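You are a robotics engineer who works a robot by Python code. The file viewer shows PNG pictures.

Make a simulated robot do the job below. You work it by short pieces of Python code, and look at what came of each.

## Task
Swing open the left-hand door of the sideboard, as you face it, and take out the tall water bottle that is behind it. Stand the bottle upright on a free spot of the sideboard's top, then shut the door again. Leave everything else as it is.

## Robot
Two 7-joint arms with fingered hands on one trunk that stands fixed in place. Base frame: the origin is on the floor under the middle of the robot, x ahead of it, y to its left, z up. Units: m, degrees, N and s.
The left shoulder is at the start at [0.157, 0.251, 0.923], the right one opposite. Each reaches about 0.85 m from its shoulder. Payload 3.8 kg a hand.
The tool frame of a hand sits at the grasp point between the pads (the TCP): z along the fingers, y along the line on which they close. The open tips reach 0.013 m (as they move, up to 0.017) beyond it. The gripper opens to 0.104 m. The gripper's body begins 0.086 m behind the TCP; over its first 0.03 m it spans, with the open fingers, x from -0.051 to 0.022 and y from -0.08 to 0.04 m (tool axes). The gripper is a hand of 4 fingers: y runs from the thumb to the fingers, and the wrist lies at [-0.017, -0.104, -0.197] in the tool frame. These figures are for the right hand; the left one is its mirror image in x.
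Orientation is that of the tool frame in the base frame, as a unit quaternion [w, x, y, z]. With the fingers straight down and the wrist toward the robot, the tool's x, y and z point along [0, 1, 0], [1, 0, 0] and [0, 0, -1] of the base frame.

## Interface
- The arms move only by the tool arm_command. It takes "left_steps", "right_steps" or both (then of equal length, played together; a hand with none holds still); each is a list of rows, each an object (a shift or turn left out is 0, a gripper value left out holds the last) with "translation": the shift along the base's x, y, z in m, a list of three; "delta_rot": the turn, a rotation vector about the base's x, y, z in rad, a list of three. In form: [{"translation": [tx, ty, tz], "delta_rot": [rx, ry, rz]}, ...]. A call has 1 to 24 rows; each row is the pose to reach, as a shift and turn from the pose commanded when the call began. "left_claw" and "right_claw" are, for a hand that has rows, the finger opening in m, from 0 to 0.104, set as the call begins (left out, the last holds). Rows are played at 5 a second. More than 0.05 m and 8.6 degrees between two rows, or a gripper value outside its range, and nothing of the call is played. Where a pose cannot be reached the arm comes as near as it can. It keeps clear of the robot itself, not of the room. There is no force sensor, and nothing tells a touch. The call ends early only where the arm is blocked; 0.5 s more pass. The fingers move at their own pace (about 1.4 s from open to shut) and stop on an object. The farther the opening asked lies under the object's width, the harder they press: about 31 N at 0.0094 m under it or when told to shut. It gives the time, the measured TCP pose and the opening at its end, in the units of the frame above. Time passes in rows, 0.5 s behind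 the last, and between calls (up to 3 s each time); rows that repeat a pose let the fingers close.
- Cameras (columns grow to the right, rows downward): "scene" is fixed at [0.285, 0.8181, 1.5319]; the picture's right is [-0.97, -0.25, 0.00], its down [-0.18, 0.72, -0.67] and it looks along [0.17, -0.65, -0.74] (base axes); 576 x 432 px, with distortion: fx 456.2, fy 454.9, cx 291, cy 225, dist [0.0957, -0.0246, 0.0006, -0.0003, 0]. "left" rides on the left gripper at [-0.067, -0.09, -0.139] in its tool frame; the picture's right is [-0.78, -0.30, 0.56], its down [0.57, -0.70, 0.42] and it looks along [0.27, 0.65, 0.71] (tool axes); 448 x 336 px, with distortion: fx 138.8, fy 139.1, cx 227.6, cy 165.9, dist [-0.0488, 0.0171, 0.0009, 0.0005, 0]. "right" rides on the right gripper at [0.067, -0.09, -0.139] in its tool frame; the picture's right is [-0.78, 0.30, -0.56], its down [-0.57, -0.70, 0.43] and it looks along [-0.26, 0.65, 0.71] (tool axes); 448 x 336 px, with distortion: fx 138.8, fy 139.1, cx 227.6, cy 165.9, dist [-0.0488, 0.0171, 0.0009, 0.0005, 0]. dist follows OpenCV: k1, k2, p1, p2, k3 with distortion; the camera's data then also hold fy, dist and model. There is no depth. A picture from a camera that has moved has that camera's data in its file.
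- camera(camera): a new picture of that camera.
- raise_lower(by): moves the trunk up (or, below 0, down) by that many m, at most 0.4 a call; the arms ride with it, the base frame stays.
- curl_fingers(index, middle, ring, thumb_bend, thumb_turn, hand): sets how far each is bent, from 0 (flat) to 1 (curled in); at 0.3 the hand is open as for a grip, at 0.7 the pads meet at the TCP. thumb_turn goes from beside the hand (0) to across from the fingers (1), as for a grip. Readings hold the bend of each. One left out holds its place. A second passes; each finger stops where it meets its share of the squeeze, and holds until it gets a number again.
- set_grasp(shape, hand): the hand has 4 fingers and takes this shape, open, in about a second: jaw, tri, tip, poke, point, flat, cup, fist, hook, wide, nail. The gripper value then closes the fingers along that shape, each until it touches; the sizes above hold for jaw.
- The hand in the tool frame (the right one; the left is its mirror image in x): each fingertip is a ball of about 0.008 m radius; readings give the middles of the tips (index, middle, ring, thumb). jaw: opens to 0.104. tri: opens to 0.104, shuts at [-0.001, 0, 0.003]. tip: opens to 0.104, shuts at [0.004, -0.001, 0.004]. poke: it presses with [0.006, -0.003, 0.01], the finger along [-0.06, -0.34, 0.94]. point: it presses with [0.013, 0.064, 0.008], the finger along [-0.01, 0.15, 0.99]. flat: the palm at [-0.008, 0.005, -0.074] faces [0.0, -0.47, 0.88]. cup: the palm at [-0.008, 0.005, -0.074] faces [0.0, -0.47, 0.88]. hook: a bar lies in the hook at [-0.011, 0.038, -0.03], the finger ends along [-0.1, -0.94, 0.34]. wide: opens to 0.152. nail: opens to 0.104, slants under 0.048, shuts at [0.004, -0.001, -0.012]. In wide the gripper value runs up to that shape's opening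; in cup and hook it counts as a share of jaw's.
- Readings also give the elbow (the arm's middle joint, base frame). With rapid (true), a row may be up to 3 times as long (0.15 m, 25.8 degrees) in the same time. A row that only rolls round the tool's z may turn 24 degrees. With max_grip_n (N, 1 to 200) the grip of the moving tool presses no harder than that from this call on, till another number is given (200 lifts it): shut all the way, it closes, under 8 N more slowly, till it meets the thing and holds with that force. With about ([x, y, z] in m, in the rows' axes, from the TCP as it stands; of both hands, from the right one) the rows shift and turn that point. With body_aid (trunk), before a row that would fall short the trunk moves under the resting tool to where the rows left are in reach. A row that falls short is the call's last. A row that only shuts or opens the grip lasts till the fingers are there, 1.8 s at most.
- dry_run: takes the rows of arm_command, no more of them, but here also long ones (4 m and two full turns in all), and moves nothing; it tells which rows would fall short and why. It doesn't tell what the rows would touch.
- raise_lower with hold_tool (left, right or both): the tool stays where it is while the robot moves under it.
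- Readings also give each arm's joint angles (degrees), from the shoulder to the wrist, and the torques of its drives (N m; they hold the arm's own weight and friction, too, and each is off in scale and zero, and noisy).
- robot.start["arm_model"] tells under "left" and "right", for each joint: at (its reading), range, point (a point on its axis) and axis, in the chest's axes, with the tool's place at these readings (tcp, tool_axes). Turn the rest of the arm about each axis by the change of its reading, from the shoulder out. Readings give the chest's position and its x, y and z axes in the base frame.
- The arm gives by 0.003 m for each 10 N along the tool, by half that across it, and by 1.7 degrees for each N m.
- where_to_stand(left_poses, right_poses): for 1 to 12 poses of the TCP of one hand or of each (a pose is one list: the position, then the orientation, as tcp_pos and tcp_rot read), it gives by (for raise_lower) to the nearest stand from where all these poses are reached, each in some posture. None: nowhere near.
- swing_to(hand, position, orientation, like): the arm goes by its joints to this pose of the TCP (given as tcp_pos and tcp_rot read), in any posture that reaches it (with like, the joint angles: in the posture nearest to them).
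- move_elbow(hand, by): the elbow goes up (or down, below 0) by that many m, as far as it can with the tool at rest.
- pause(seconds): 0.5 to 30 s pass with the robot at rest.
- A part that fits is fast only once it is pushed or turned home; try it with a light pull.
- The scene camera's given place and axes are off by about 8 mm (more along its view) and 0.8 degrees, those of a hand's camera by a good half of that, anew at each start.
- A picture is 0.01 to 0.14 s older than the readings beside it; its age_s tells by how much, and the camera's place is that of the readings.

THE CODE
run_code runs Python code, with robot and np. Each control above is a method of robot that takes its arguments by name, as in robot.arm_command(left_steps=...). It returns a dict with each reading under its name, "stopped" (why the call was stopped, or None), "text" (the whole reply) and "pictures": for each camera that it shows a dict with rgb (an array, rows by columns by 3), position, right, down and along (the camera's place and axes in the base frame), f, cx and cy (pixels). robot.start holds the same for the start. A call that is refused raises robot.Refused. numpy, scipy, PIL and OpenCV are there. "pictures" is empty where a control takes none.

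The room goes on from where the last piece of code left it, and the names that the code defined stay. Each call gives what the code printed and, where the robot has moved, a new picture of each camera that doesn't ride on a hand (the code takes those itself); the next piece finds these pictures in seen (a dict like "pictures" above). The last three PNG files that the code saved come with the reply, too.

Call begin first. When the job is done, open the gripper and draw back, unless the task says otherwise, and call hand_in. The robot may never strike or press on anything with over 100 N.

Request:
begin()

```text
The code runs in /workdir/runs/start0.
t: 0.0
left_tcp_pos: [0.4626, 0.409, 1.1167]
left_tcp_rot: [0.001, 0.707, 0.707, 0.0]
left_opening: 0.1035
left_shape: jaw
left_bend: [0.3, 0.3, 0.3, 0.3, 0.98]
left_fingertips: [[-0.0117, 0.0591, 0.0035], [0.0102, 0.0597, 0.0038], [0.0352, 0.0603, 0.0002], [0.0002, -0.0599, 0.0007]]
left_joint angles: [170.1, 65.2, -83.1, 92.1, 100.7, -115.6, 29.9]
left_joint torques: [5.75, -13.35, 3.59, -1.2, -0.48, 0.83, -0.06]
left_elbow: [0.236, 0.5289, 1.0604]
right_tcp_pos: [0.5968, 0.0308, 1.076]
right_tcp_rot: [0.0, 0.707, 0.707, -0.001]
right_opening: 0.1033
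right_shape: jaw
right_bend: [0.3, 0.3, 0.3, 0.3, 0.98]
right_fingertips: [[0.0128, 0.0583, 0.0025], [-0.0111, 0.0596, 0.0036], [-0.0343, 0.0594, 0.0], [-0.0001, -0.0592, 0.002]]
right_joint angles: [139.6, -2.3, -57.2, 66.7, 66.5, -115.7, 60.8]
right_joint torques: [15.02, 1.68, 2.69, -1.47, -0.78, 0.64, 0.1]
right_elbow: [0.436, -0.2122, 1.0884]
trunk travel left (down, up): [-0.08, 0.676]
chest position: [0.1425, 0.0012, 0.9282]
chest axes: [[0.9284, -0.0006, -0.3716], [0.0, 1.0, -0.0015], [0.3716, 0.0014, 0.9284]]
at 0 s; pictures: scene
```

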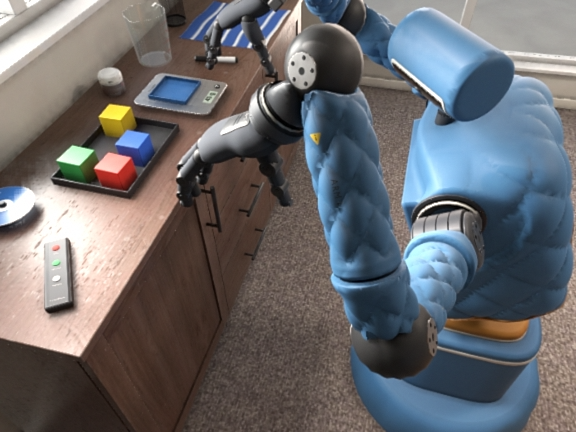

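```python
from PIL import Image
import cv2, json
def save(p, name, s=2):
    im=Image.fromarray(p['rgb']); im=im.resize((im.width*s,im.height*s),Image.LANCZOS); im.save(name)
for k,v in robot.start.items():
    if k not in('pictures','text'): print(k,v)
P={}
for c in ['scene','left','right']:
    r=robot.camera(camera=c); P[c]=r['pictures'][c]; save(P[c],c+'.png',2 if c=='scene' else 3)
    print({k:v for k,v in P[c].items() if k!='rgb'})
```

```text
stopped None
t 0.0
left_tcp_pos [0.4626, 0.409, 1.1167]
left_tcp_rot [0.001, 0.707, 0.707, 0.0]
left_opening 0.1035
left_shape jaw
left_bend [0.3, 0.3, 0.3, 0.3, 0.98]
left_fingertips [[-0.0117, 0.0591, 0.0035], [0.0102, 0.0597, 0.0038], [0.0352, 0.0603, 0.0002], [0.0002, -0.0599, 0.0007]]
left_joint angles [170.1, 65.2, -83.1, 92.1, 100.7, -115.6, 29.9]
left_joint torques [5.75, -13.35, 3.59, -1.2, -0.48, 0.83, -0.06]
left_elbow [0.236, 0.5289, 1.0604]
right_tcp_pos [0.5968, 0.0308, 1.076]
right_tcp_rot [0.0, 0.707, 0.707, -0.001]
right_opening 0.1033
right_shape jaw
right_bend [0.3, 0.3, 0.3, 0.3, 0.98]
right_fingertips [[0.0128, 0.0583, 0.0025], [-0.0111, 0.0596, 0.0036], [-0.0343, 0.0594, 0.0], [-0.0001, -0.0592, 0.002]]
right_joint angles [139.6, -2.3, -57.2, 66.7, 66.5, -115.7, 60.8]
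right_joint torques [15.02, 1.68, 2.69, -1.47, -0.78, 0.64, 0.1]
right_elbow [0.436, -0.2122, 1.0884]
trunk travel left (down, up) [-0.08, 0.676]
chest position [0.1425, 0.0012, 0.9282]
chest axes [[0.9284, -0.0006, -0.3716], [0.0, 1.0, -0.0015], [0.3716, 0.0014, 0.9284]]
arm_model {'left': {'at': [170.09, 65.24, -83.14, 92.12, 100.74, -115.63, 29.88], 'range': [[-66.0, 170.0], [-23.0, 147.0], [-147.0, 147.0], [2.0, 144.0], [-164.0, 164.0], [-115.0, 115.0], [-172.0, 172.0]], 'point': [[0.015, 0.1802, 0.0], [0.015, 0.2492, 0.0001], [0.0217, 0.337, 0.0402], [0.0383, 0.5295, 0.1605], [0.0434, 0.513, 0.2587], [0.0495, 0.4218, 0.4393], [0.0967, 0.4219, 0.4111]], 'axis': [[0.0006, -1.0, -0.0014], [-0.9859, -0.0008, 0.1672], [-0.0695, -0.9075, -0.4142], [0.997, -0.0494, -0.0591], [-0.0306, 0.4503, -0.8923], [-0.2553, -0.8667, -0.4286], [-0.8581, -0.0012, 0.5135]], 'slides': [False, False, False, False, False, False, False], 'tcp': [0.2203, 0.4053, 0.2965], 'tool_axes': [[-0.0006, 1.0, 0.0013], [0.9265, 0.0001, 0.3762], [0.3762, 0.0015, -0.9265]]}, 'right': {'at': [139.56, -2.28, -57.18, 66.71, 66.46, -115.66, 60.83], 'range': [[-66.0, 170.0], [-23.0, 147.0], [-147.0, 147.0], [2.0, 144.0], [-164.0, 164.0], [-115.0, 115.0], [-172.0, 172.0]], 'point': [[0.0152, -0.183, -0.0005], [0.0152, -0.2521, -0.0006], [0.0776, -0.2483, 0.0733], [0.21, -0.2147, 0.2553], [0.2187, -0.1485, 0.3294], [0.1892, 0.0105, 0.451], [0.2363, 0.0106, 0.4227]], 'axis': [[0.0006, -1.0, -0.0014], [0.7644, 0.0013, -0.6448], [0.6442, 0.0391, 0.7638], [-0.6281, -0.5428, 0.5575], [-0.1461, 0.786, 0.6007], [0.4497, -0.488, 0.748], [0.8575, 0.0016, -0.5145]], 'slides': [False, False, False, False, False, False, False], 'tcp': [0.3597, 0.0277, 0.308], 'tool_axes': [[-0.001, 1.0, 0.0014], [0.927, 0.0003, 0.3752], [0.3752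, 0.0017, -0.927]]}}
{'position': array([0.285 , 0.8181, 1.5319]), 'right': array([-0.9685, -0.2489,  0.    ]), 'down': array([-0.1845,  0.7177, -0.6714]), 'along': array([ 0.1671, -0.6503, -0.7411]), 'f': 456.2, 'cx': 291.0, 'cy': 225.0, 'fy': 454.9, 'dist': array([ 0.0957, -0.0246,  0.0006, -0.0003,  0.    ]), 'model': 'radial', 'age_s': 0.137}
{'position': array([0.3741, 0.3416, 1.2556]), 'right': array([-0.2967, -0.777 , -0.5552]), 'down': array([-0.7017,  0.5717, -0.4251]), 'along': array([ 0.6478,  0.2633, -0.7149]), 'f': 138.8, 'cx': 227.6, 'cy': 165.9, 'fy': 139.1, 'dist': array([-0.0488,  0.0171,  0.0009,  0.0005,  0.    ]), 'model': 'radial', 'age_s': 0.138}
{'position': array([0.5073, 0.0988, 1.2176]), 'right': array([ 0.2973, -0.7755,  0.5571]), 'down': array([-0.7016, -0.5732, -0.4234]), 'along': array([ 0.6475, -0.265 , -0.7144]), 'f': 138.8, 'cx': 227.6, 'cy': 165.9, 'fy': 139.1, 'dist': array([-0.0488,  0.0171,  0.0009,  0.0005,  0.    ]), 'model': 'radial', 'age_s': 0.116}
at 0 s; pictures: scene.png, left.png, right.png
```

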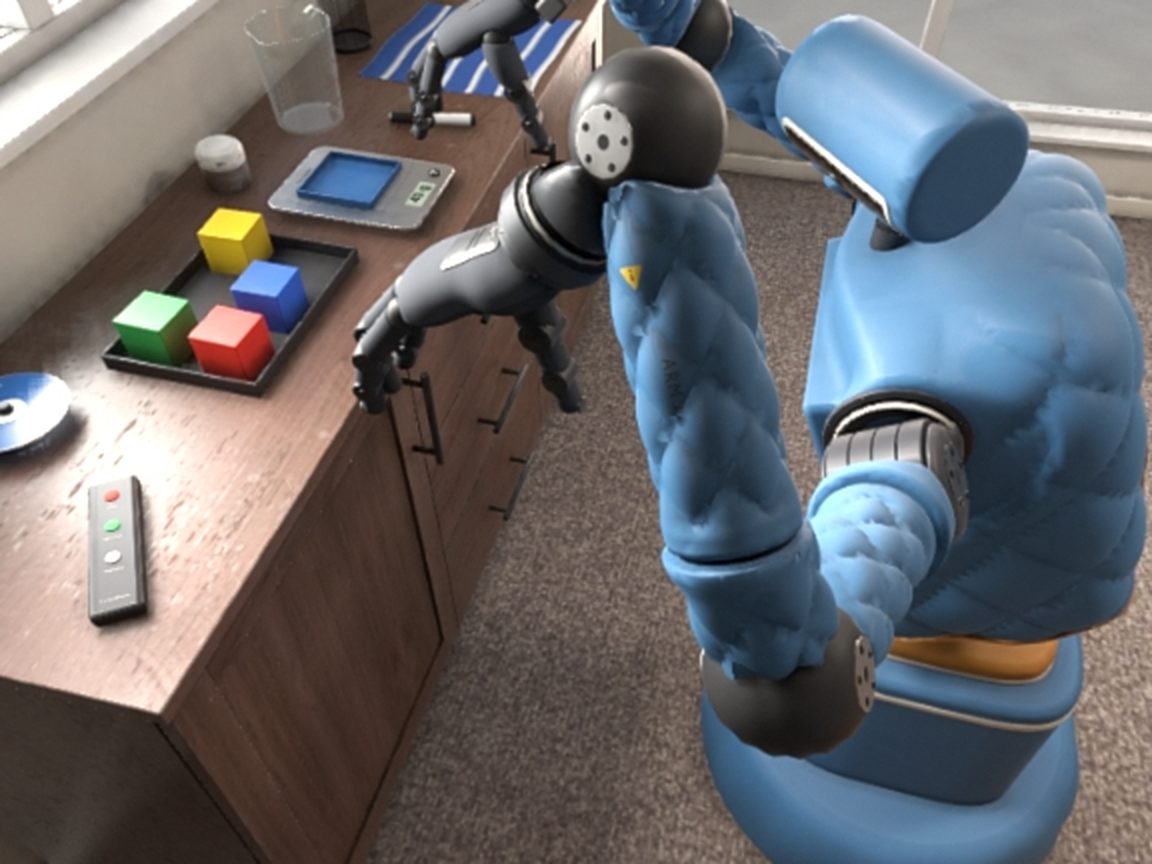

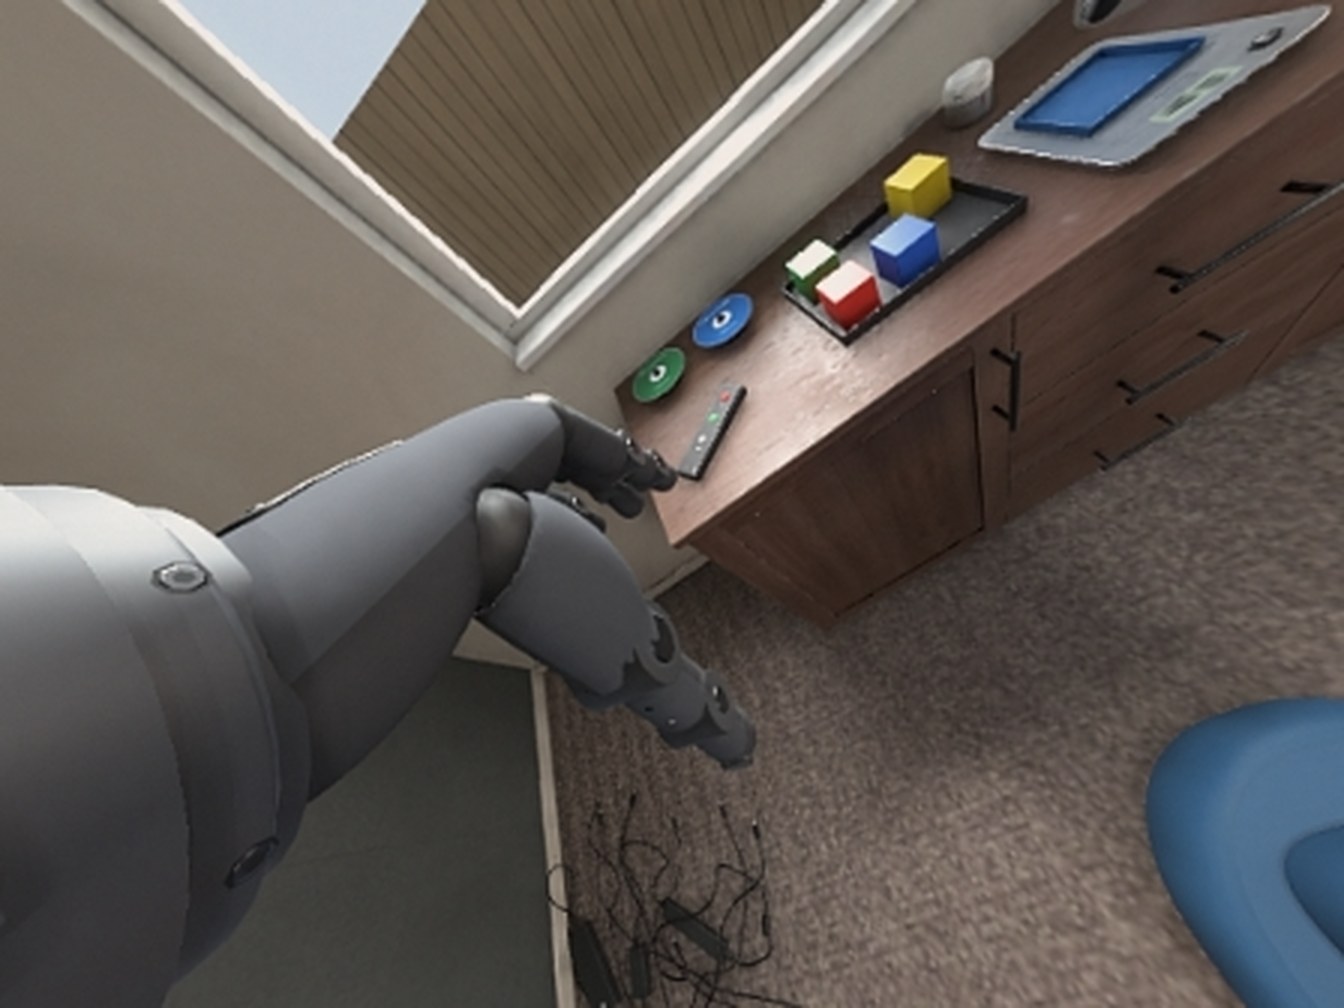

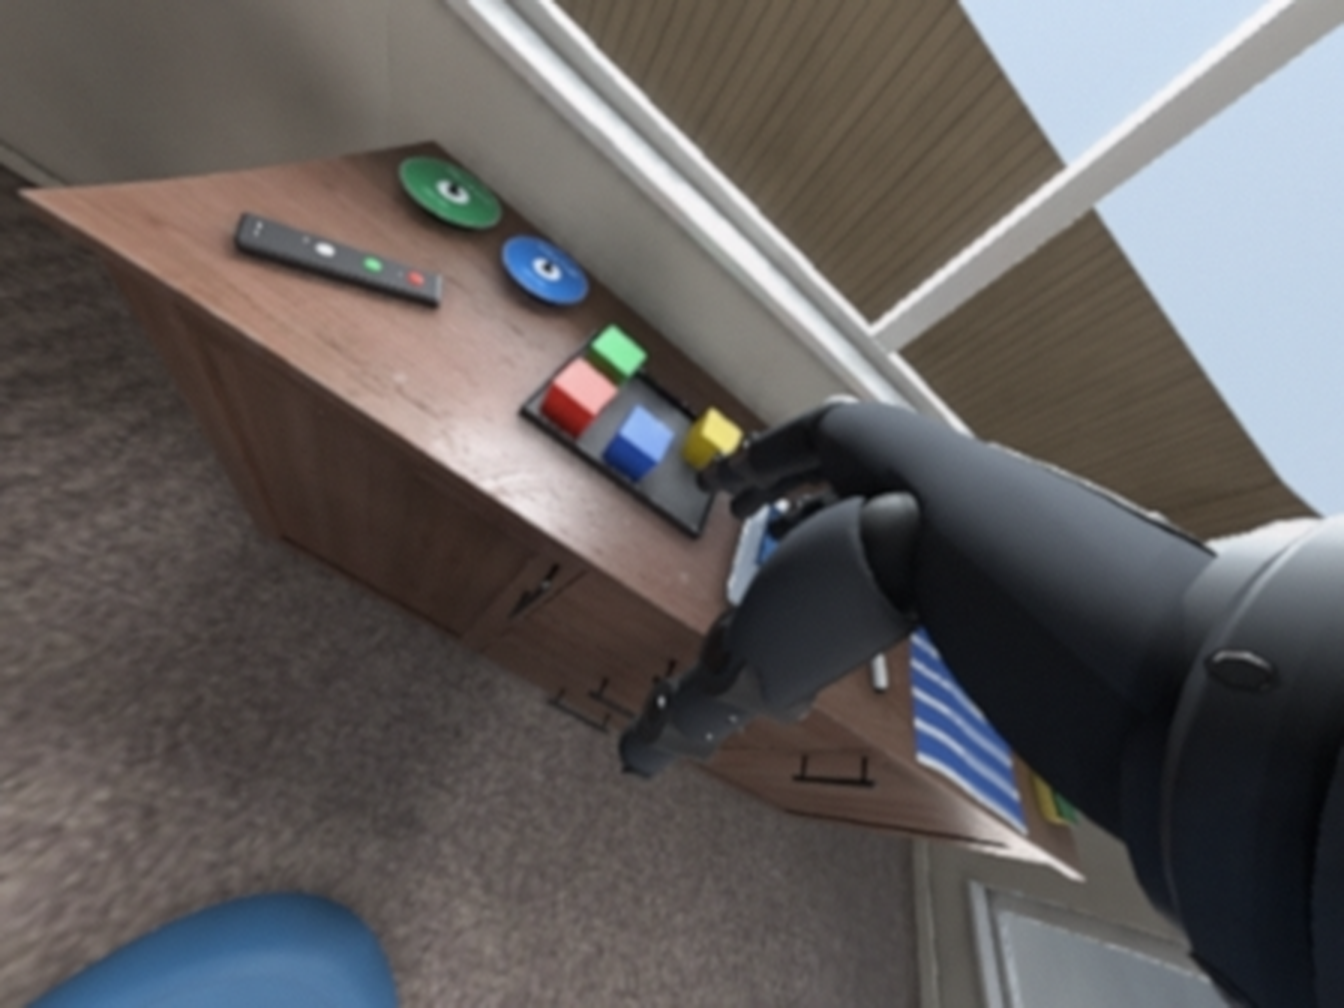

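```python
from scipy.spatial.transform import Rotation as Rot
from PIL import ImageDraw
np.set_printoptions(precision=4,suppress=True)
def Kd(p): return np.array([[p['f'],0,p['cx']],[0,p.get('fy',p['f']),p['cy']],[0,0,1.]]), np.array(p['dist'],float)
def Rc(p): return np.array([p['right'],p['down'],p['along']]).T
def ray(p,u,v,s=1):
    u=(u+.5)/s-.5; v=(v+.5)/s-.5
    K,d=Kd(p)
    x=cv2.undistortPointsIter(np.array([[[u,v]]],float),K,d,None,None,(3,100,1e-9))[0,0]
    r=Rc(p)@np.array([x[0],x[1],1.]); return np.array(p['position']),r/np.linalg.norm(r)
def proj(p,X,s=1):
    X=np.atleast_2d(np.array(X,float)); K,d=Kd(p)
    c=(X-p['position'])@Rc(p)
    uv=cv2.projectPoints(c,np.zeros(3),np.zeros(3),K,d)[0][:,0]
    return (uv+.5)*s-.5
def tri(*rays):
    A=np.zeros((3,3));b=np.zeros(3)
    for o,d in rays:
        M=np.eye(3)-np.outer(d,d);A+=M;b+=M@o
    X=np.linalg.solve(A,b)
    return X,[round(float(np.linalg.norm(np.cross(X-o,d))),4) for o,d in rays]
def hit(r,ax,val):
    o,d=r; return o+d*(val-o[ax])/d[ax]
def crop(p,box,name,s=8,grid=10):
    x0,y0,x1,y1=box
    im=Image.fromarray(p['rgb']).crop(box).resize(((x1-x0)*s,(y1-y0)*s),Image.BICUBIC)
    a=np.array(im).astype(float); a=255*(a/255)**0.7
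    im=Image.fromarray(a.astype(np.uint8)); d=ImageDraw.Draw(im)
    for x in range((x0//grid+1)*grid,x1,grid):
        X=(x-x0+.5)*s; d.line([(X,0),(X,8)],fill=(255,255,0)); d.text((X+2,8),str(x),fill=(255,255,0))
    for y in range((y0//grid+1)*grid,y1,grid):
        Y=(y-y0+.5)*s; d.line([(0,Y),(8,Y)],fill=(255,255,0)); d.text((10,Y-4),str(y),fill=(255,255,0))
    im.save(name)
P0=P
S,L,R=P['scene'],P['left'],P['right']
print('corner',tri(ray(S,163,715,2),ray(L,672,545,3),ray(R,20,190,3)))
print('remote red',tri(ray(S,111,496,2),ray(L,725,398,3),ray(R,415,278,3)))
print('remote white',tri(ray(S,113,556,2),ray(L,702,439,3),ray(R,325,249,3)))
print('tray c',tri(ray(S,260,395,2),ray(L,848,343,3),ray(R,521,413,3)))
print('back corner',tri(ray(L,615,387,3),ray(R,434,141,3)))
print('h top',tri(ray(S,425,373,2),ray(L,1017,350,3)))
print('h bot',tri(ray(S,440,463,2),ray(L,1014,430,3)))
print('door panel br',tri(ray(S,441,640,2),ray(L,984,528,3),ray(R,462,635,3)))
crop(S,(170,150,290,340),'a.png',6)
crop(L,(290,85,400,195),'b.png',9)
crop(R,(130,165,240,255),'c.png',9)
```

```text
corner (array([0.7279, 0.5529, 0.796 ]), [0.008, 0.0033, 0.0065])
remote red (array([0.891 , 0.3661, 0.8168]), [0.0067, 0.0069, 0.0069])
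remote white (array([0.845 , 0.4308, 0.8189]), [0.0064, 0.0057, 0.0059])
tray c (array([0.8358, 0.1816, 0.7993]), [0.0087, 0.0071, 0.0059])
back corner (array([1.2024, 0.5646, 0.7802]), [0.0003, 0.0003])
h top (array([0.6834, 0.0645, 0.7674]), [0.0076, 0.0076])
h bot (array([0.6863, 0.0615, 0.5922]), [0.0058, 0.0058])
door panel br (array([0.747 , 0.0682, 0.1036]), [0.0107, 0.0085, 0.0053])
at 0 s; pictures: a.png, b.png, c.png
```

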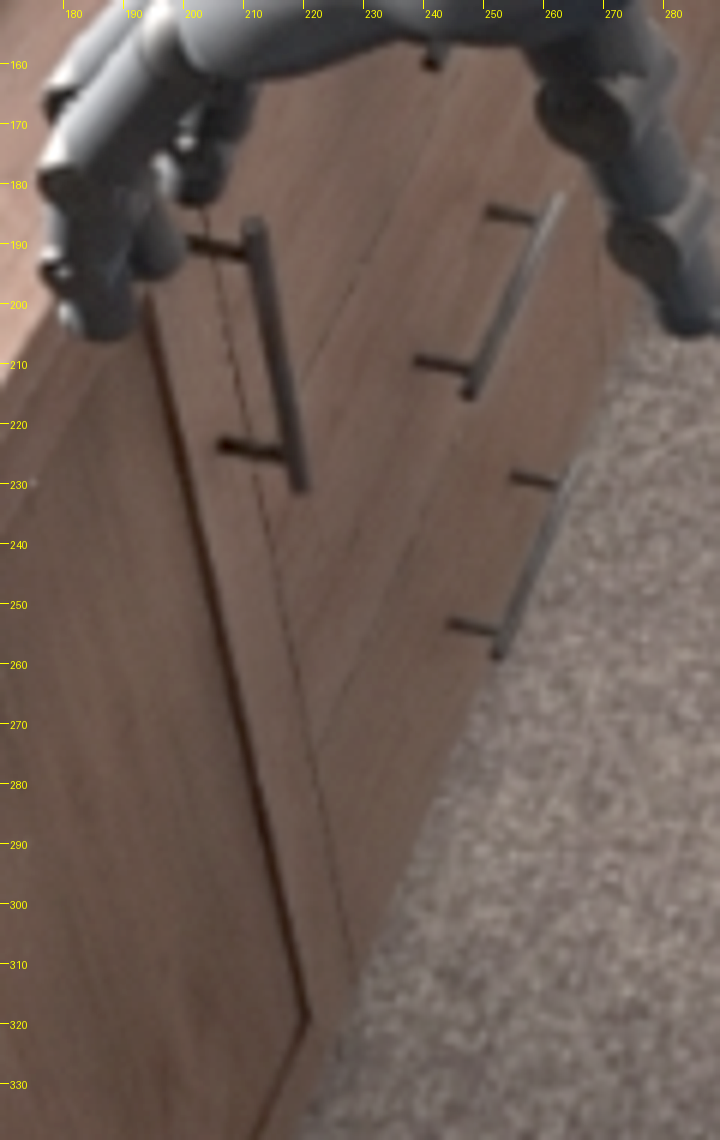

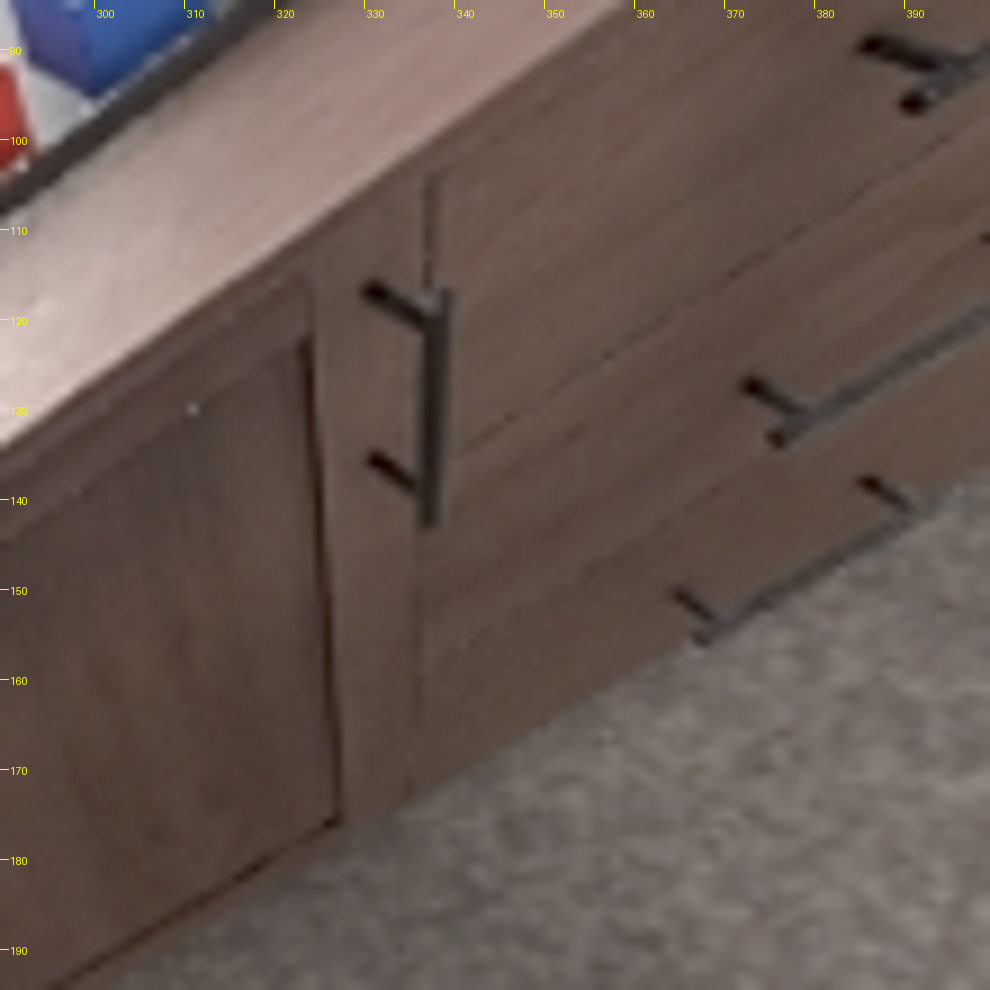

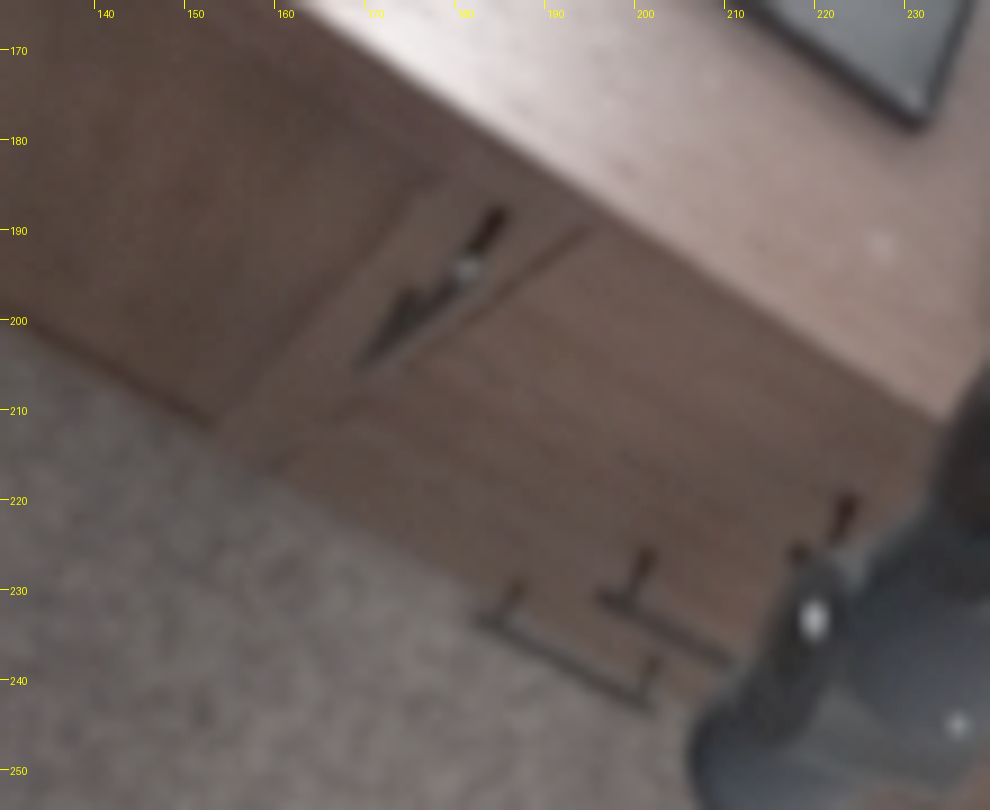

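```python
from scipy.optimize import least_squares
AM=robot.start['arm_model']
st=dict(robot.start)
def upd(r):
    for k,v in r.items():
        if k not in('pictures','text'): st[k]=v
    return r
def chest(): return np.array(st['chest position']),np.array(st['chest axes']).T
def fk(h,q,ch=None):
    m=AM[h]; cp,cR=ch or chest()
    Rm=np.eye(3);t=np.zeros(3);pts=[]
    for i in range(7):
        a=np.array(m['axis'][i]);a=a/np.linalg.norm(a);p=np.array(m['point'][i])
        pts.append(Rm@p+t)
        Ri=Rot.from_rotvec(a*np.radians(q[i]-m['at'][i])).as_matrix()
        t=Rm@(p-Ri@p)+t; Rm=Rm@Ri
    tcp=Rm@np.array(m['tcp'])+t; T=Rm@np.array(m['tool_axes']).T
    return cp+cR@tcp, cR@T, np.array([cp+cR@p for p in pts])
def q2R(q): return Rot.from_quat([q[1],q[2],q[3],q[0]]).as_matrix()
def R2q(Rm):
    x=Rot.from_matrix(Rm).as_quat(); return [float(x[3]),float(x[0]),float(x[1]),float(x[2])]
def ik(h,pos,Rm,q0,ch=None,w=0.0002,margin=3):
    rg=np.array(AM[h]['range']); lo=rg[:,0]+margin; hi=rg[:,1]-margin
    q0=np.clip(q0,lo+.01,hi-.01)
    def f(q):
        p,T,_=fk(h,q,ch)
        return np.r_[(p-pos),0.3*Rot.from_matrix(T@Rm.T).as_rotvec(),w*np.radians(q-q0)]
    s=least_squares(f,q0,bounds=(lo,hi),x_scale=50,max_nfev=80)
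    return s.x,np.linalg.norm(s.fun[:6])
def Rz(a): return Rot.from_euler('z',a,degrees=True).as_matrix()
def Ry(a): return Rot.from_euler('y',a,degrees=True).as_matrix()
def Rx(a): return Rot.from_euler('x',a,degrees=True).as_matrix()
def side(h,yaw,pitch=0,roll=0):
    # tool z forward, index up; pitch>0 tilts the fingers down
    B=np.array([[0,0,-1],[0,1,0],[1,0,0.]]).T if h=='left' else np.array([[0,0,1],[0,-1,0],[1,0,0.]]).T
    return Rz(yaw)@Ry(pitch)@Rx(roll)@B
for h in('left','right'):
    p,T,pts=fk(h,st[h+'_joint angles']);print(p,R2q(T),pts[3],pts[5])
H=np.array([0.735,0.54,0]);hb=np.array([0.69,0.055,0.68])
def hpos(th): return H+Rz(-th)@(hb-H)
rng=np.random.default_rng(0)
def sols(h,pos,Rm,n=12,ch=None):
    rg=np.array(AM[h]['range']);out=[]
    for i in range(n):
        q,e=ik(h,pos,Rm,rng.uniform(rg[:,0],rg[:,1])*0.7,ch)
        if e<0.002: out.append(q)
    return out
for th,yaw in[(0,-20),(45,-40),(80,-55)]:
    print(th,hpos(th))
    for q in sols('left',hpos(th),side('left',yaw,0)):
        print(np.round(q),fk('left',q)[2][3])
```

```text
[0.4573 0.4066 1.1214] [0.002341120700864979, 0.7069978532262878, 0.7072081421463485, 0.002279993244403993] [0.2378 0.5308 1.0624] [0.3515 0.4234 1.3173]
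[0.5906 0.0291 1.0805] [0.001612967100711337, 0.7068127151888073, 0.7073982806247765, 0.0009255018465373266] [ 0.4322 -0.2132  1.0877] [0.4855 0.0124 1.2767]
0 [0.69  0.055 0.68 ]
[ 47.   9. -59.  94. 119.  77. -10.] [0.3093 0.2753 0.638 ]
[ 23. -20. -22.  94. -91. -38. 159.] [0.1926 0.1299 0.624 ]
[  76.   16.  -95.   94.  -34. -101. -169.] [0.4147 0.3089 0.736 ]
[  76.   16.  -95.   94.  -34. -101. -169.] [0.4147 0.3089 0.736 ]
[  76.   16.  -95.   94.  -34. -101. -169.] [0.4147 0.3089 0.736 ]
[ 35.  -1. -42.  94. -73. -62. 163.] [0.2541 0.2257 0.6146]
[ 42.   5. -52.  94. -66. -71. 167.] [0.2867 0.2578 0.626 ]
45 [0.3602 0.2289 0.68  ]
80 [0.2496 0.5001 0.68  ]
[-11.   5.  81.  99. 124. -92.   7.] [-0.0131  0.3092  0.6529]
[-63.  35.  41.  99.   9.  66. 131.] [-0.0949  0.449   0.8752]
[-46.  20.  53.  99. -18.  68. 155.] [-0.1086  0.3844  0.7932]
[-24.   9.  70.  99. 136. -82.  -2.] [-0.0621  0.3263  0.6957]
[   6.    5.   96.   99.  111. -109.   15.] [0.0689 0.3064 0.6157]
[  28.   99. -114.   99.   67.  106.   84.] [0.1412 0.5729 0.947 ]
[-23.   8.  71.  99. 134. -83.  -1.] [-0.0561  0.3232  0.6892]
at 0 s; pictures: none, as the robot has not moved
```

```python
views=[P0]
def snap(tag='',cams=('scene','left','right'),sv=True):
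    P={}
    for c in cams:
        r=upd(robot.camera(camera=c)); P[c]=r['pictures'][c]
        if sv: save(P[c],c+'.png',2 if c=='scene' else 3)
    P['st']=dict(st); views.append(P); print('view',len(views)-1); return P
def show(h=None):
    for hh in ([h] if h else ['left','right']):
        print(hh,st[hh+'_tcp_pos'],st[hh+'_tcp_rot'],'open',st[hh+'_opening'],'q',st[hh+'_joint angles'],'tq',st[hh+'_joint torques'],'elb',st[hh+'_elbow'])
    print('stopped',st.get('stopped'),'t',st['t'],'chest',st['chest position'],st['chest axes'][0],st['trunk travel left (down, up)'])
CH={0:chest()}
for i in range(1,4):
    r=upd(robot.raise_lower(by=0.1)); show(); CH[i]=chest()
print(r['text'])
P=snap()
```

```text
left [0.4649, 0.4088, 1.2139] [0.001, 0.707, 0.707, 0.0] open 0.1035 q [150.3, 61.3, -72.7, 87.1, 93.3, -115.1, 27.1] tq [7.9, -11.34, 4.27, -0.91, -0.32, 0.73, -0.07] elb [0.23, 0.5215, 1.1593]
right [0.5983, 0.0304, 1.1743] [0.002, 0.707, 0.707, -0.001] open 0.1033 q [126.9, -8.9, -46.2, 55.3, 48.0, -115.6, 48.3] tq [16.13, 1.15, 2.07, 0.89, -0.55, 0.61, 0.15] elb [0.3941, -0.1805, 1.1666]
stopped None t 1.7 chest [0.0982, 0.0013, 1.0285] [0.9681, -0.0004, -0.2506] [-0.18, 0.576]
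left [0.4649, 0.409, 1.3159] [0.001, 0.707, 0.707, 0.0] open 0.1035 q [137.3, 56.7, -65.7, 81.0, 86.6, -115.3, 23.7] tq [8.8, -8.94, 3.98, 0.35, -0.29, 0.78, -0.02] elb [0.222, 0.5045, 1.2578]
right [0.599, 0.032, 1.2759] [0.001, 0.707, 0.707, 0.0] open 0.1033 q [120.4, -16.4, -32.1, 40.9, 28.8, -111.7, 36.0] tq [16.94, 1.82, 0.67, 2.7, -0.48, 0.72, 0.15] elb [0.3492, -0.146, 1.2624]
stopped None t 3.5 chest [0.0611, 0.003, 1.1269] [0.9883, -0.0003, -0.1523] [-0.28, 0.476]
left [0.4652, 0.4097, 1.4165] [0.002, 0.707, 0.707, 0.0] open 0.1035 q [127.6, 53.2, -60.1, 76.7, 80.9, -115.3, 20.9] tq [9.99, -8.35, 4.14, 0.3, -0.32, 0.77, -0.08] elb [0.2209, 0.4934, 1.3563]
right [0.5999, 0.0318, 1.3763] [0.002, 0.707, 0.707, -0.001] open 0.1035 q [122.2, -22.2, -19.4, 20.7, 15.9, -101.3, 28.1] tq [16.53, 3.47, -0.94, 4.28, -0.42, 0.81, 0.18] elb [0.2957, -0.1215, 1.3894]
stopped None t 5.2 chest [0.0323, 0.0023, 1.2279] [0.9969, -0.0002, -0.0781] [-0.38, 0.376]
t: 5.2
left_tcp_pos: [0.4652, 0.4097, 1.4165]
left_tcp_rot: [0.002, 0.707, 0.707, 0.0]
left_opening: 0.1035
left_shape: jaw
left_bend: [0.3, 0.3, 0.3, 0.3, 0.98]
left_fingertips: [[-0.0117, 0.0591, 0.0035], [0.0102, 0.0597, 0.0038], [0.0352, 0.0603, 0.0002], [0.0002, -0.0599, 0.0007]]
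left_joint angles: [127.6, 53.2, -60.1, 76.7, 80.9, -115.3, 20.9]
left_joint torques: [9.99, -8.35, 4.14, 0.3, -0.32, 0.77, -0.08]
left_elbow: [0.2209, 0.4934, 1.3563]
right_tcp_pos: [0.5999, 0.0318, 1.3763]
right_tcp_rot: [0.002, 0.707, 0.707, -0.001]
right_opening: 0.1035
right_shape: jaw
right_bend: [0.3, 0.3, 0.3, 0.3, 0.98]
right_fingertips: [[0.0128, 0.0583, 0.0025], [-0.0111, 0.0596, 0.0036], [-0.0355, 0.0603, -0.0003], [-0.0001, -0.0592, 0.002]]
right_joint angles: [122.2, -22.2, -19.4, 20.7, 15.9, -101.3, 28.1]
right_joint torques: [16.53, 3.47, -0.94, 4.28, -0.42, 0.81, 0.18]
right_elbow: [0.2957, -0.1215, 1.3894]
trunk travel left (down, up): [-0.38, 0.376]
chest position: [0.0323, 0.0023, 1.2279]
chest axes: [[0.9969, -0.0002, -0.0781], [0.0, 1.0, -0.0018], [0.0781, 0.0017, 0.9969]]
view 1
at 5 s; pictures: scene, scene.png, left.png, right.png
```

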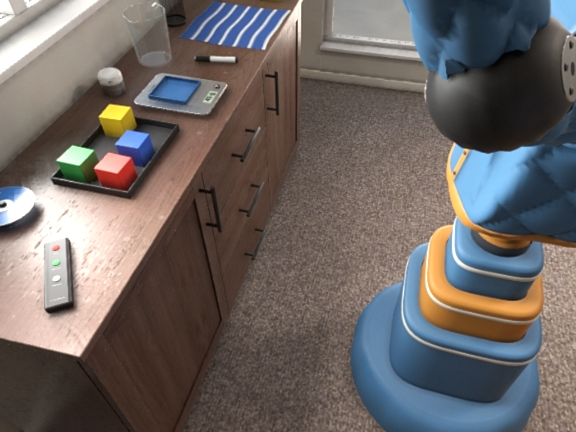

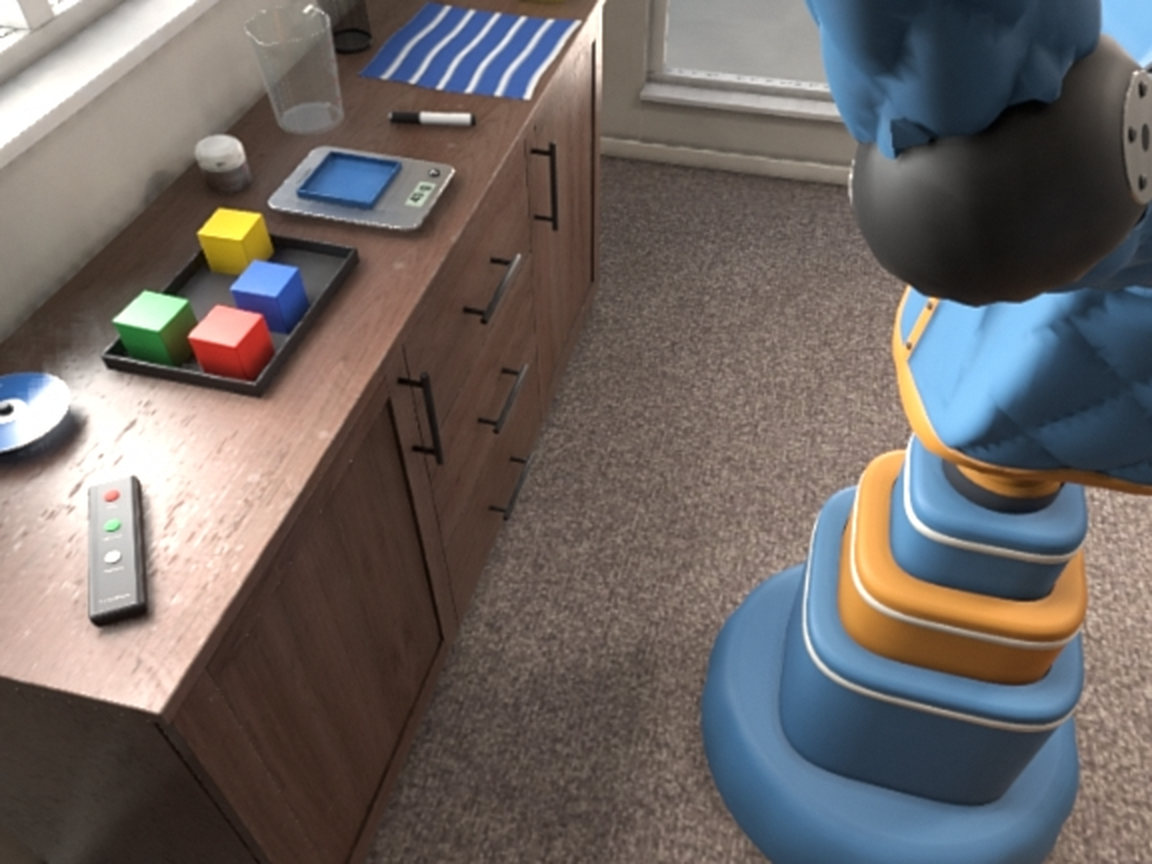

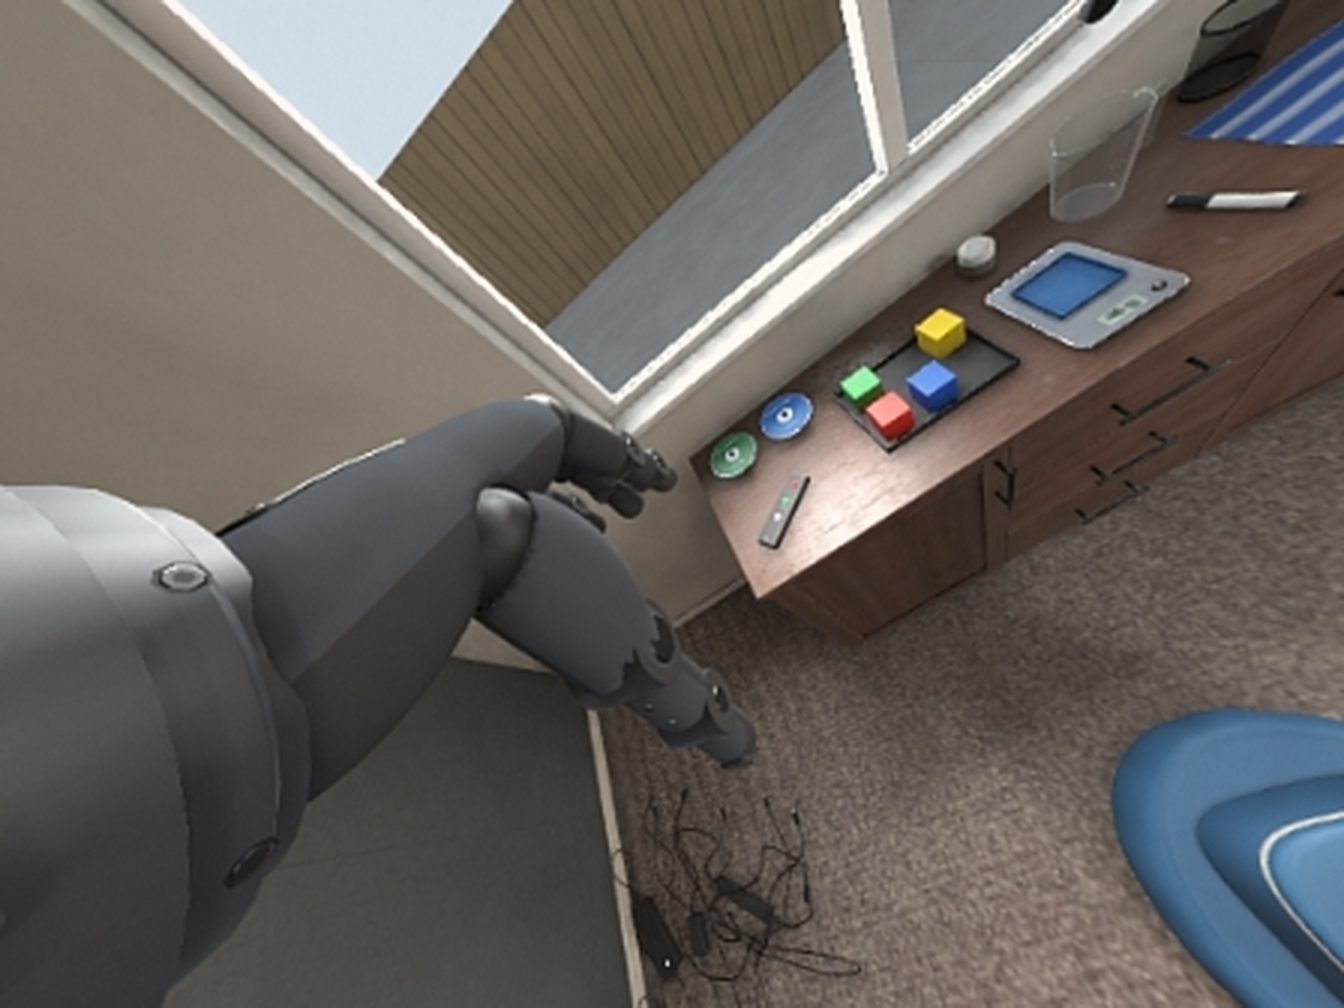

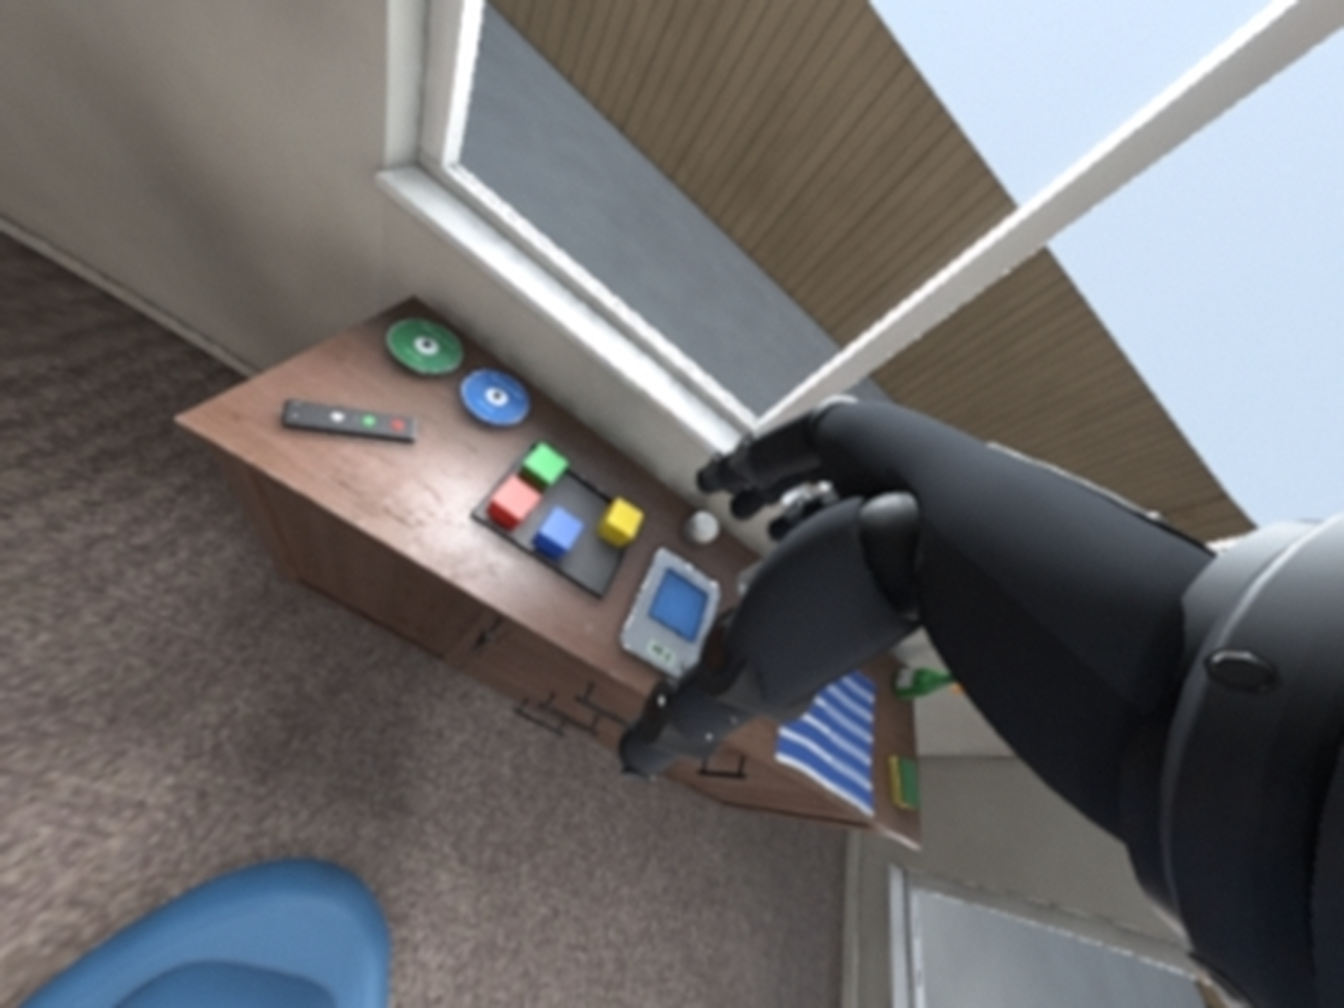

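```python
S=P['scene']
print('base front',hit(ray(S,703,720,2),2,0.1),'col',hit(ray(S,782,715,2),2,0.25),hit(ray(S,810,650,2),2,0.4))
print('chest front low',hit(ray(S,895,350,2),1,0.0))
def path(h,poses,q0,ch):
    q=np.array(q0,float);out=[]
    for pos,Rm in poses:
        q,e=ik(h,pos,Rm,q,ch,margin=8);out.append((q,e,fk(h,q,ch)[2]))
    return out
for ci in(1,2):
  for pitch in(0,30):
    for y0,y1 in[(-20,-70),(-15,-50)]:
        ths=np.arange(0,91,15)
        poses=[(hpos(t),side('left',y0+(y1-y0)*t/90,pitch)) for t in ths]
        o=path('left',poses,[47,20,-59,70,119,60,-10],CH[ci])
        print(ci,pitch,y0,y1)
        for t,(q,e,p) in zip(ths,o): print('  ',t,np.round(q),round(e,3),np.round(p[3],2),np.round(p[5],2))
```

```text
base front [0.2641 0.097  0.1   ] col [0.1544 0.1345 0.25  ] [0.142  0.1084 0.4   ]
chest front low [0.1434 0.     0.86  ]
1 0 -20 -70
   0 [ 46.   4. -67.  65. 117.  72.  14.] 0.0 [0.29 0.25 0.76] [0.47 0.02 0.66]
   15 [ 33.  23. -73.  96. 113.  77.   9.] 0.0 [0.22 0.35 0.74] [0.34 0.08 0.66]
   30 [ 24.  42. -79. 114. 104.  78.  16.] 0.0 [0.16 0.45 0.77] [0.23 0.18 0.66]
   45 [ 17.  63. -87. 119.  89.  79.  34.] 0.0 [0.12 0.52 0.85] [0.15 0.29 0.66]
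   60 [ 13.  79. -93. 110.  75.  85.  59.] 0.0 [0.11 0.56 0.93] [0.09 0.43 0.66]
   75 [ 12.  84. -95.  87.  65.  95.  84.] 0.0 [0.11 0.57 0.96] [0.07 0.58 0.66]
   90 [ -2.  71. -68.  39.  53. 107. 119.] 0.0 [0.09 0.55 0.9 ] [0.08 0.73 0.66]
1 0 -15 -50
   0 [ 48.   1. -69.  60. 120.  78.  15.] 0.0 [0.3  0.23 0.76] [0.47 0.   0.66]
   15 [ 36.  18. -75.  93. 115.  86.   9.] 0.0 [0.23 0.32 0.73] [0.35 0.06 0.66]
   30 [ 26.  36. -82. 112. 106.  90.  12.] 0.0 [0.17 0.42 0.75] [0.23 0.14 0.66]
   45 [ 18.  56. -90. 120.  95.  92.  26.] 0.0 [0.13 0.5  0.82] [0.14 0.25 0.66]
   60 [ 13.  73. -95. 115.  86.  95.  48.] 0.0 [0.11 0.55 0.9 ] [0.07 0.38 0.66]
   75 [  7.  82. -95.  97.  81. 100.  74.] 0.0 [0.1  0.57 0.95] [0.04 0.52 0.66]
   90 [  7.  79. -95.  64.  81. 104. 103.] 0.0 [0.1  0.56 0.94] [0.04 0.67 0.66]
1 30 -20 -70
   0 [ 45.   4. -55.  81. 143.  78. -32.] 0.0 [0.29 0.25 0.76] [0.49 0.02 0.76]
   15 [ 31.  20. -60. 111. 141.  83. -35.] 0.0 [0.22 0.34 0.73] [0.36 0.08 0.76]
   30 [ 18.  42. -64. 132. 136.  79. -29.] 0.0 [0.14 0.45 0.77] [0.25 0.17 0.76]
   45 [-29.  54. -28. 136. 116.  47. -14.] 0.018 [-0.    0.5   0.86] [0.16 0.29 0.74]
   60 [-36.  96. -45. 131.  96.  71.  30.] 0.0 [0.14 0.57 1.02] [0.1  0.42 0.76]
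   75 [-41. 106. -53. 109.  81.  83.  58.] 0.0 [0.18 0.57 1.05] [0.08 0.57 0.76]
   90 [-43.  98. -47.  73.  66.  88.  85.] 0.0 [0.14 0.57 1.02] [0.09 0.72 0.76]
1 30 -15 -50
   0 [ 45.  -0. -53.  77. 139.  81. -30.] 0.0 [0.29 0.23 0.76] [0.49 0.   0.76]
   15 [ 30.  14. -58. 108. 136.  89. -34.] 0.0 [0.21 0.31 0.72] [0.36 0.05 0.76]
   30 [ 16.  33. -63. 130. 131.  89. -30.] 0.0 [0.14 0.41 0.74] [0.25 0.13 0.76]
   45 [-25.  44. -35. 136. 114.  60. -19.] 0.02 [-0.02  0.46  0.82] [0.15 0.24 0.74]
   60 [-58.  82. -20. 136. 103.  73.  19.] 0.002 [0.07 0.57 0.98] [0.09 0.37 0.76]
   75 [-57. 106. -42. 118.  98.  93.  52.] 0.0 [0.18 0.57 1.03] [0.05 0.51 0.76]
   90 [-57. 104. -45.  89.  93.  94.  78.] 0.0 [0.18 0.57 1.02] [0.06 0.65 0.76]
2 0 -20 -70
   0 [ 49. -15. -91.  11. 129.  63.  48.] 0.021 [0.27 0.14 0.89] [0.46 0.03 0.68]
   15 [ 42.  13. -96.  63. 124.  81.  36.] 0.0 [0.25 0.29 0.85] [0.34 0.08 0.66]
   30 [  37.   31. -104.   86.  114.   87.   37.] 0.0 [0.21 0.4  0.86] [0.23 0.18 0.66]
   45 [  34.   47. -113.   93.  100.   90.   48.] 0.0 [0.17 0.47 0.9 ] [0.15 0.29 0.66]
   60 [  32.   59. -121.   86.   87.   93.   66.] 0.0 [0.14 0.52 0.95] [0.09 0.43 0.66]
   75 [  27.   61. -125.   60.   82.  102.   91.] 0.0 [0.12 0.52 0.95] [0.07 0.58 0.66]
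   90 [  9.  52. -91.  11.  65. 107. 126.] 0.037 [0.08 0.49 0.9 ] [0.08 0.7  0.7 ]
2 0 -15 -50
   0 [ 50. -15. -90.  14. 133.  67.  44.] 0.029 [0.28 0.14 0.9 ] [0.46 0.02 0.69]
   15 [ 41.   8. -94.  59. 127.  87.  35.] 0.0 [0.25 0.27 0.85] [0.35 0.06 0.66]
   30 [  35.   26. -102.   84.  119.   96.   34.] 0.0 [0.2  0.37 0.85] [0.23 0.14 0.66]
   45 [  30.   42. -110.   94.  108.   99.   42.] 0.0 [0.16 0.45 0.88] [0.14 0.25 0.66]
   60 [  27.   56. -117.   91.   99.  101.   58.] 0.0 [0.13 0.5  0.93] [0.07 0.38 0.66]
   75 [  24.   63. -120.   73.   95.  103.   81.] 0.0 [0.11 0.53 0.95] [0.04 0.52 0.66]
   90 [   9.   49. -115.   17.  102.  104.  122.] 0.0 [0.07 0.48 0.89] [0.04 0.67 0.66]
2 30 -20 -70
   0 [ 44.  -6. -55.  46. 134.  60. -13.] 0.0 [0.27 0.2  0.87] [0.49 0.02 0.76]
   15 [ 24.  14. -56.  87. 133.  66. -24.] 0.0 [0.17 0.3  0.82] [0.36 0.08 0.76]
   30 [ 10.  34. -59. 109. 129.  63. -20.] 0.0 [0.1  0.41 0.84] [0.25 0.17 0.76]
   45 [ -1.  57. -62. 118. 117.  57.  -0.] 0.0 [0.06 0.51 0.93] [0.16 0.28 0.76]
   60 [ -7.  77. -68. 112.  94.  56.  32.] 0.0 [0.06 0.56 1.02] [0.1  0.42 0.76]
   75 [ -8.  84. -72.  91.  70.  62.  65.] 0.0 [0.07 0.57 1.06] [0.08 0.57 0.76]
   90 [  2.  76. -77.  49.  48.  77.  97.] 0.0 [0.07 0.56 1.02] [0.09 0.72 0.76]
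2 30 -15 -50
   0 [ 45. -10. -53.  39. 132.  63. -10.] 0.0 [0.28 0.17 0.88] [0.49 0.   0.76]
   15 [ 25.  10. -58.  83. 132.  74. -20.] 0.0 [0.18 0.28 0.82] [0.36 0.05 0.76]
   30 [ 11.  28. -61. 107. 128.  75. -18.] 0.0 [0.1  0.38 0.83] [0.25 0.13 0.76]
   45 [ -1.  50. -64. 118. 120.  71.  -4.] 0.0 [0.05 0.48 0.9 ] [0.15 0.24 0.76]
   60 [ -8.  71. -68. 116. 107.  68.  22.] 0.0 [0.05 0.55 1.  ] [0.09 0.37 0.76]
   75 [-11.  83. -72. 101.  92.  68.  52.] 0.0 [0.06 0.57 1.06] [0.05 0.51 0.76]
   90 [ -8.  82. -74.  70.  74.  70.  83.] 0.0 [0.06 0.57 1.05] [0.06 0.65 0.76]
at 5 s; pictures: none, as the robot has not moved
```

```python
def cur(h): return np.array(st[h+'_tcp_pos']),q2R(st[h+'_tcp_rot'])
pl=np.array([0.47,0.22,0.97]);Rl=side('left',-15,10)
q,e=ik('left',pl,Rl,[25,30,-65,110,125,75,0]);print(np.round(q),e,fk('left',q)[2][[3,5]])
pr=np.array([0.48,-0.25,1.08]);Rr=side('right',40,10)
qr,e=ik('right',pr,Rr,[25,30,-65,110,125,75,0]);print(np.round(qr),e,fk('right',qr)[2][[3,5]])
for s_ in sols('right',pr,Rr): print(np.round(s_),fk('right',s_)[2][3])
```

```text
[ 15.  39. -56. 128. 129.  89. -15.] 3.281548220465967e-06 [[0.114  0.4339 0.9673]
 [0.2532 0.1699 0.9876]]
[  5.  62. -24. 141. 161.  54. -23.] 0.008038407285095703 [[ 0.078  -0.5277  1.0633]
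 [ 0.2688 -0.2991  1.0919]]
at 5 s; pictures: none, as the robot has not moved
```

```python
r=upd(robot.swing_to(hand='left',position=pl.tolist(),orientation=R2q(Rl),like=q.tolist()));show('left')
pr=np.array([0.50,-0.30,1.0]);Rr=side('right',30,20)
qr,e=ik('right',pr,Rr,[15,39,-56,120,125,75,0]);print(np.round(qr),e,fk('right',qr)[2][[3,5]])
r=upd(robot.swing_to(hand='right',position=pr.tolist(),orientation=R2q(Rr),like=qr.tolist()));show('right')
P=snap()
```

```text
left [0.4702, 0.2199, 0.9711] [0.636, 0.099, 0.76, -0.085] open 0.1035 q [17.3, 39.9, -59.1, 128.7, 129.2, 91.1, -14.0] tq [5.82, 6.08, 3.79, 5.57, -1.39, -0.24, -0.12] elb [0.1231, 0.437, 0.9755]
stopped None t 11.5 chest [0.0326, 0.0008, 1.2288] [0.997, -0.0001, -0.0769] [-0.38, 0.376]
[ 22.  69. -50. 134. 159.  66. -13.] 2.6232857242571336e-07 [[ 0.1088 -0.5429  1.1006]
 [ 0.2829 -0.3048  1.0514]]
right [0.5006, -0.3003, 1.0002] [-0.149, 0.792, 0.213, 0.553] open 0.1035 q [21.2, 68.6, -49.2, 134.1, 158.4, 66.2, -12.8] tq [7.83, 7.23, 4.14, 3.47, -1.18, 0.3, -0.04] elb [0.1078, -0.5416, 1.1037]
stopped None t 17.7 chest [0.0305, -0.0011, 1.2294] [0.9971, 0.0, -0.0757] [-0.38, 0.376]
view 2
at 18 s; pictures: scene, scene.png, left.png, right.png
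```

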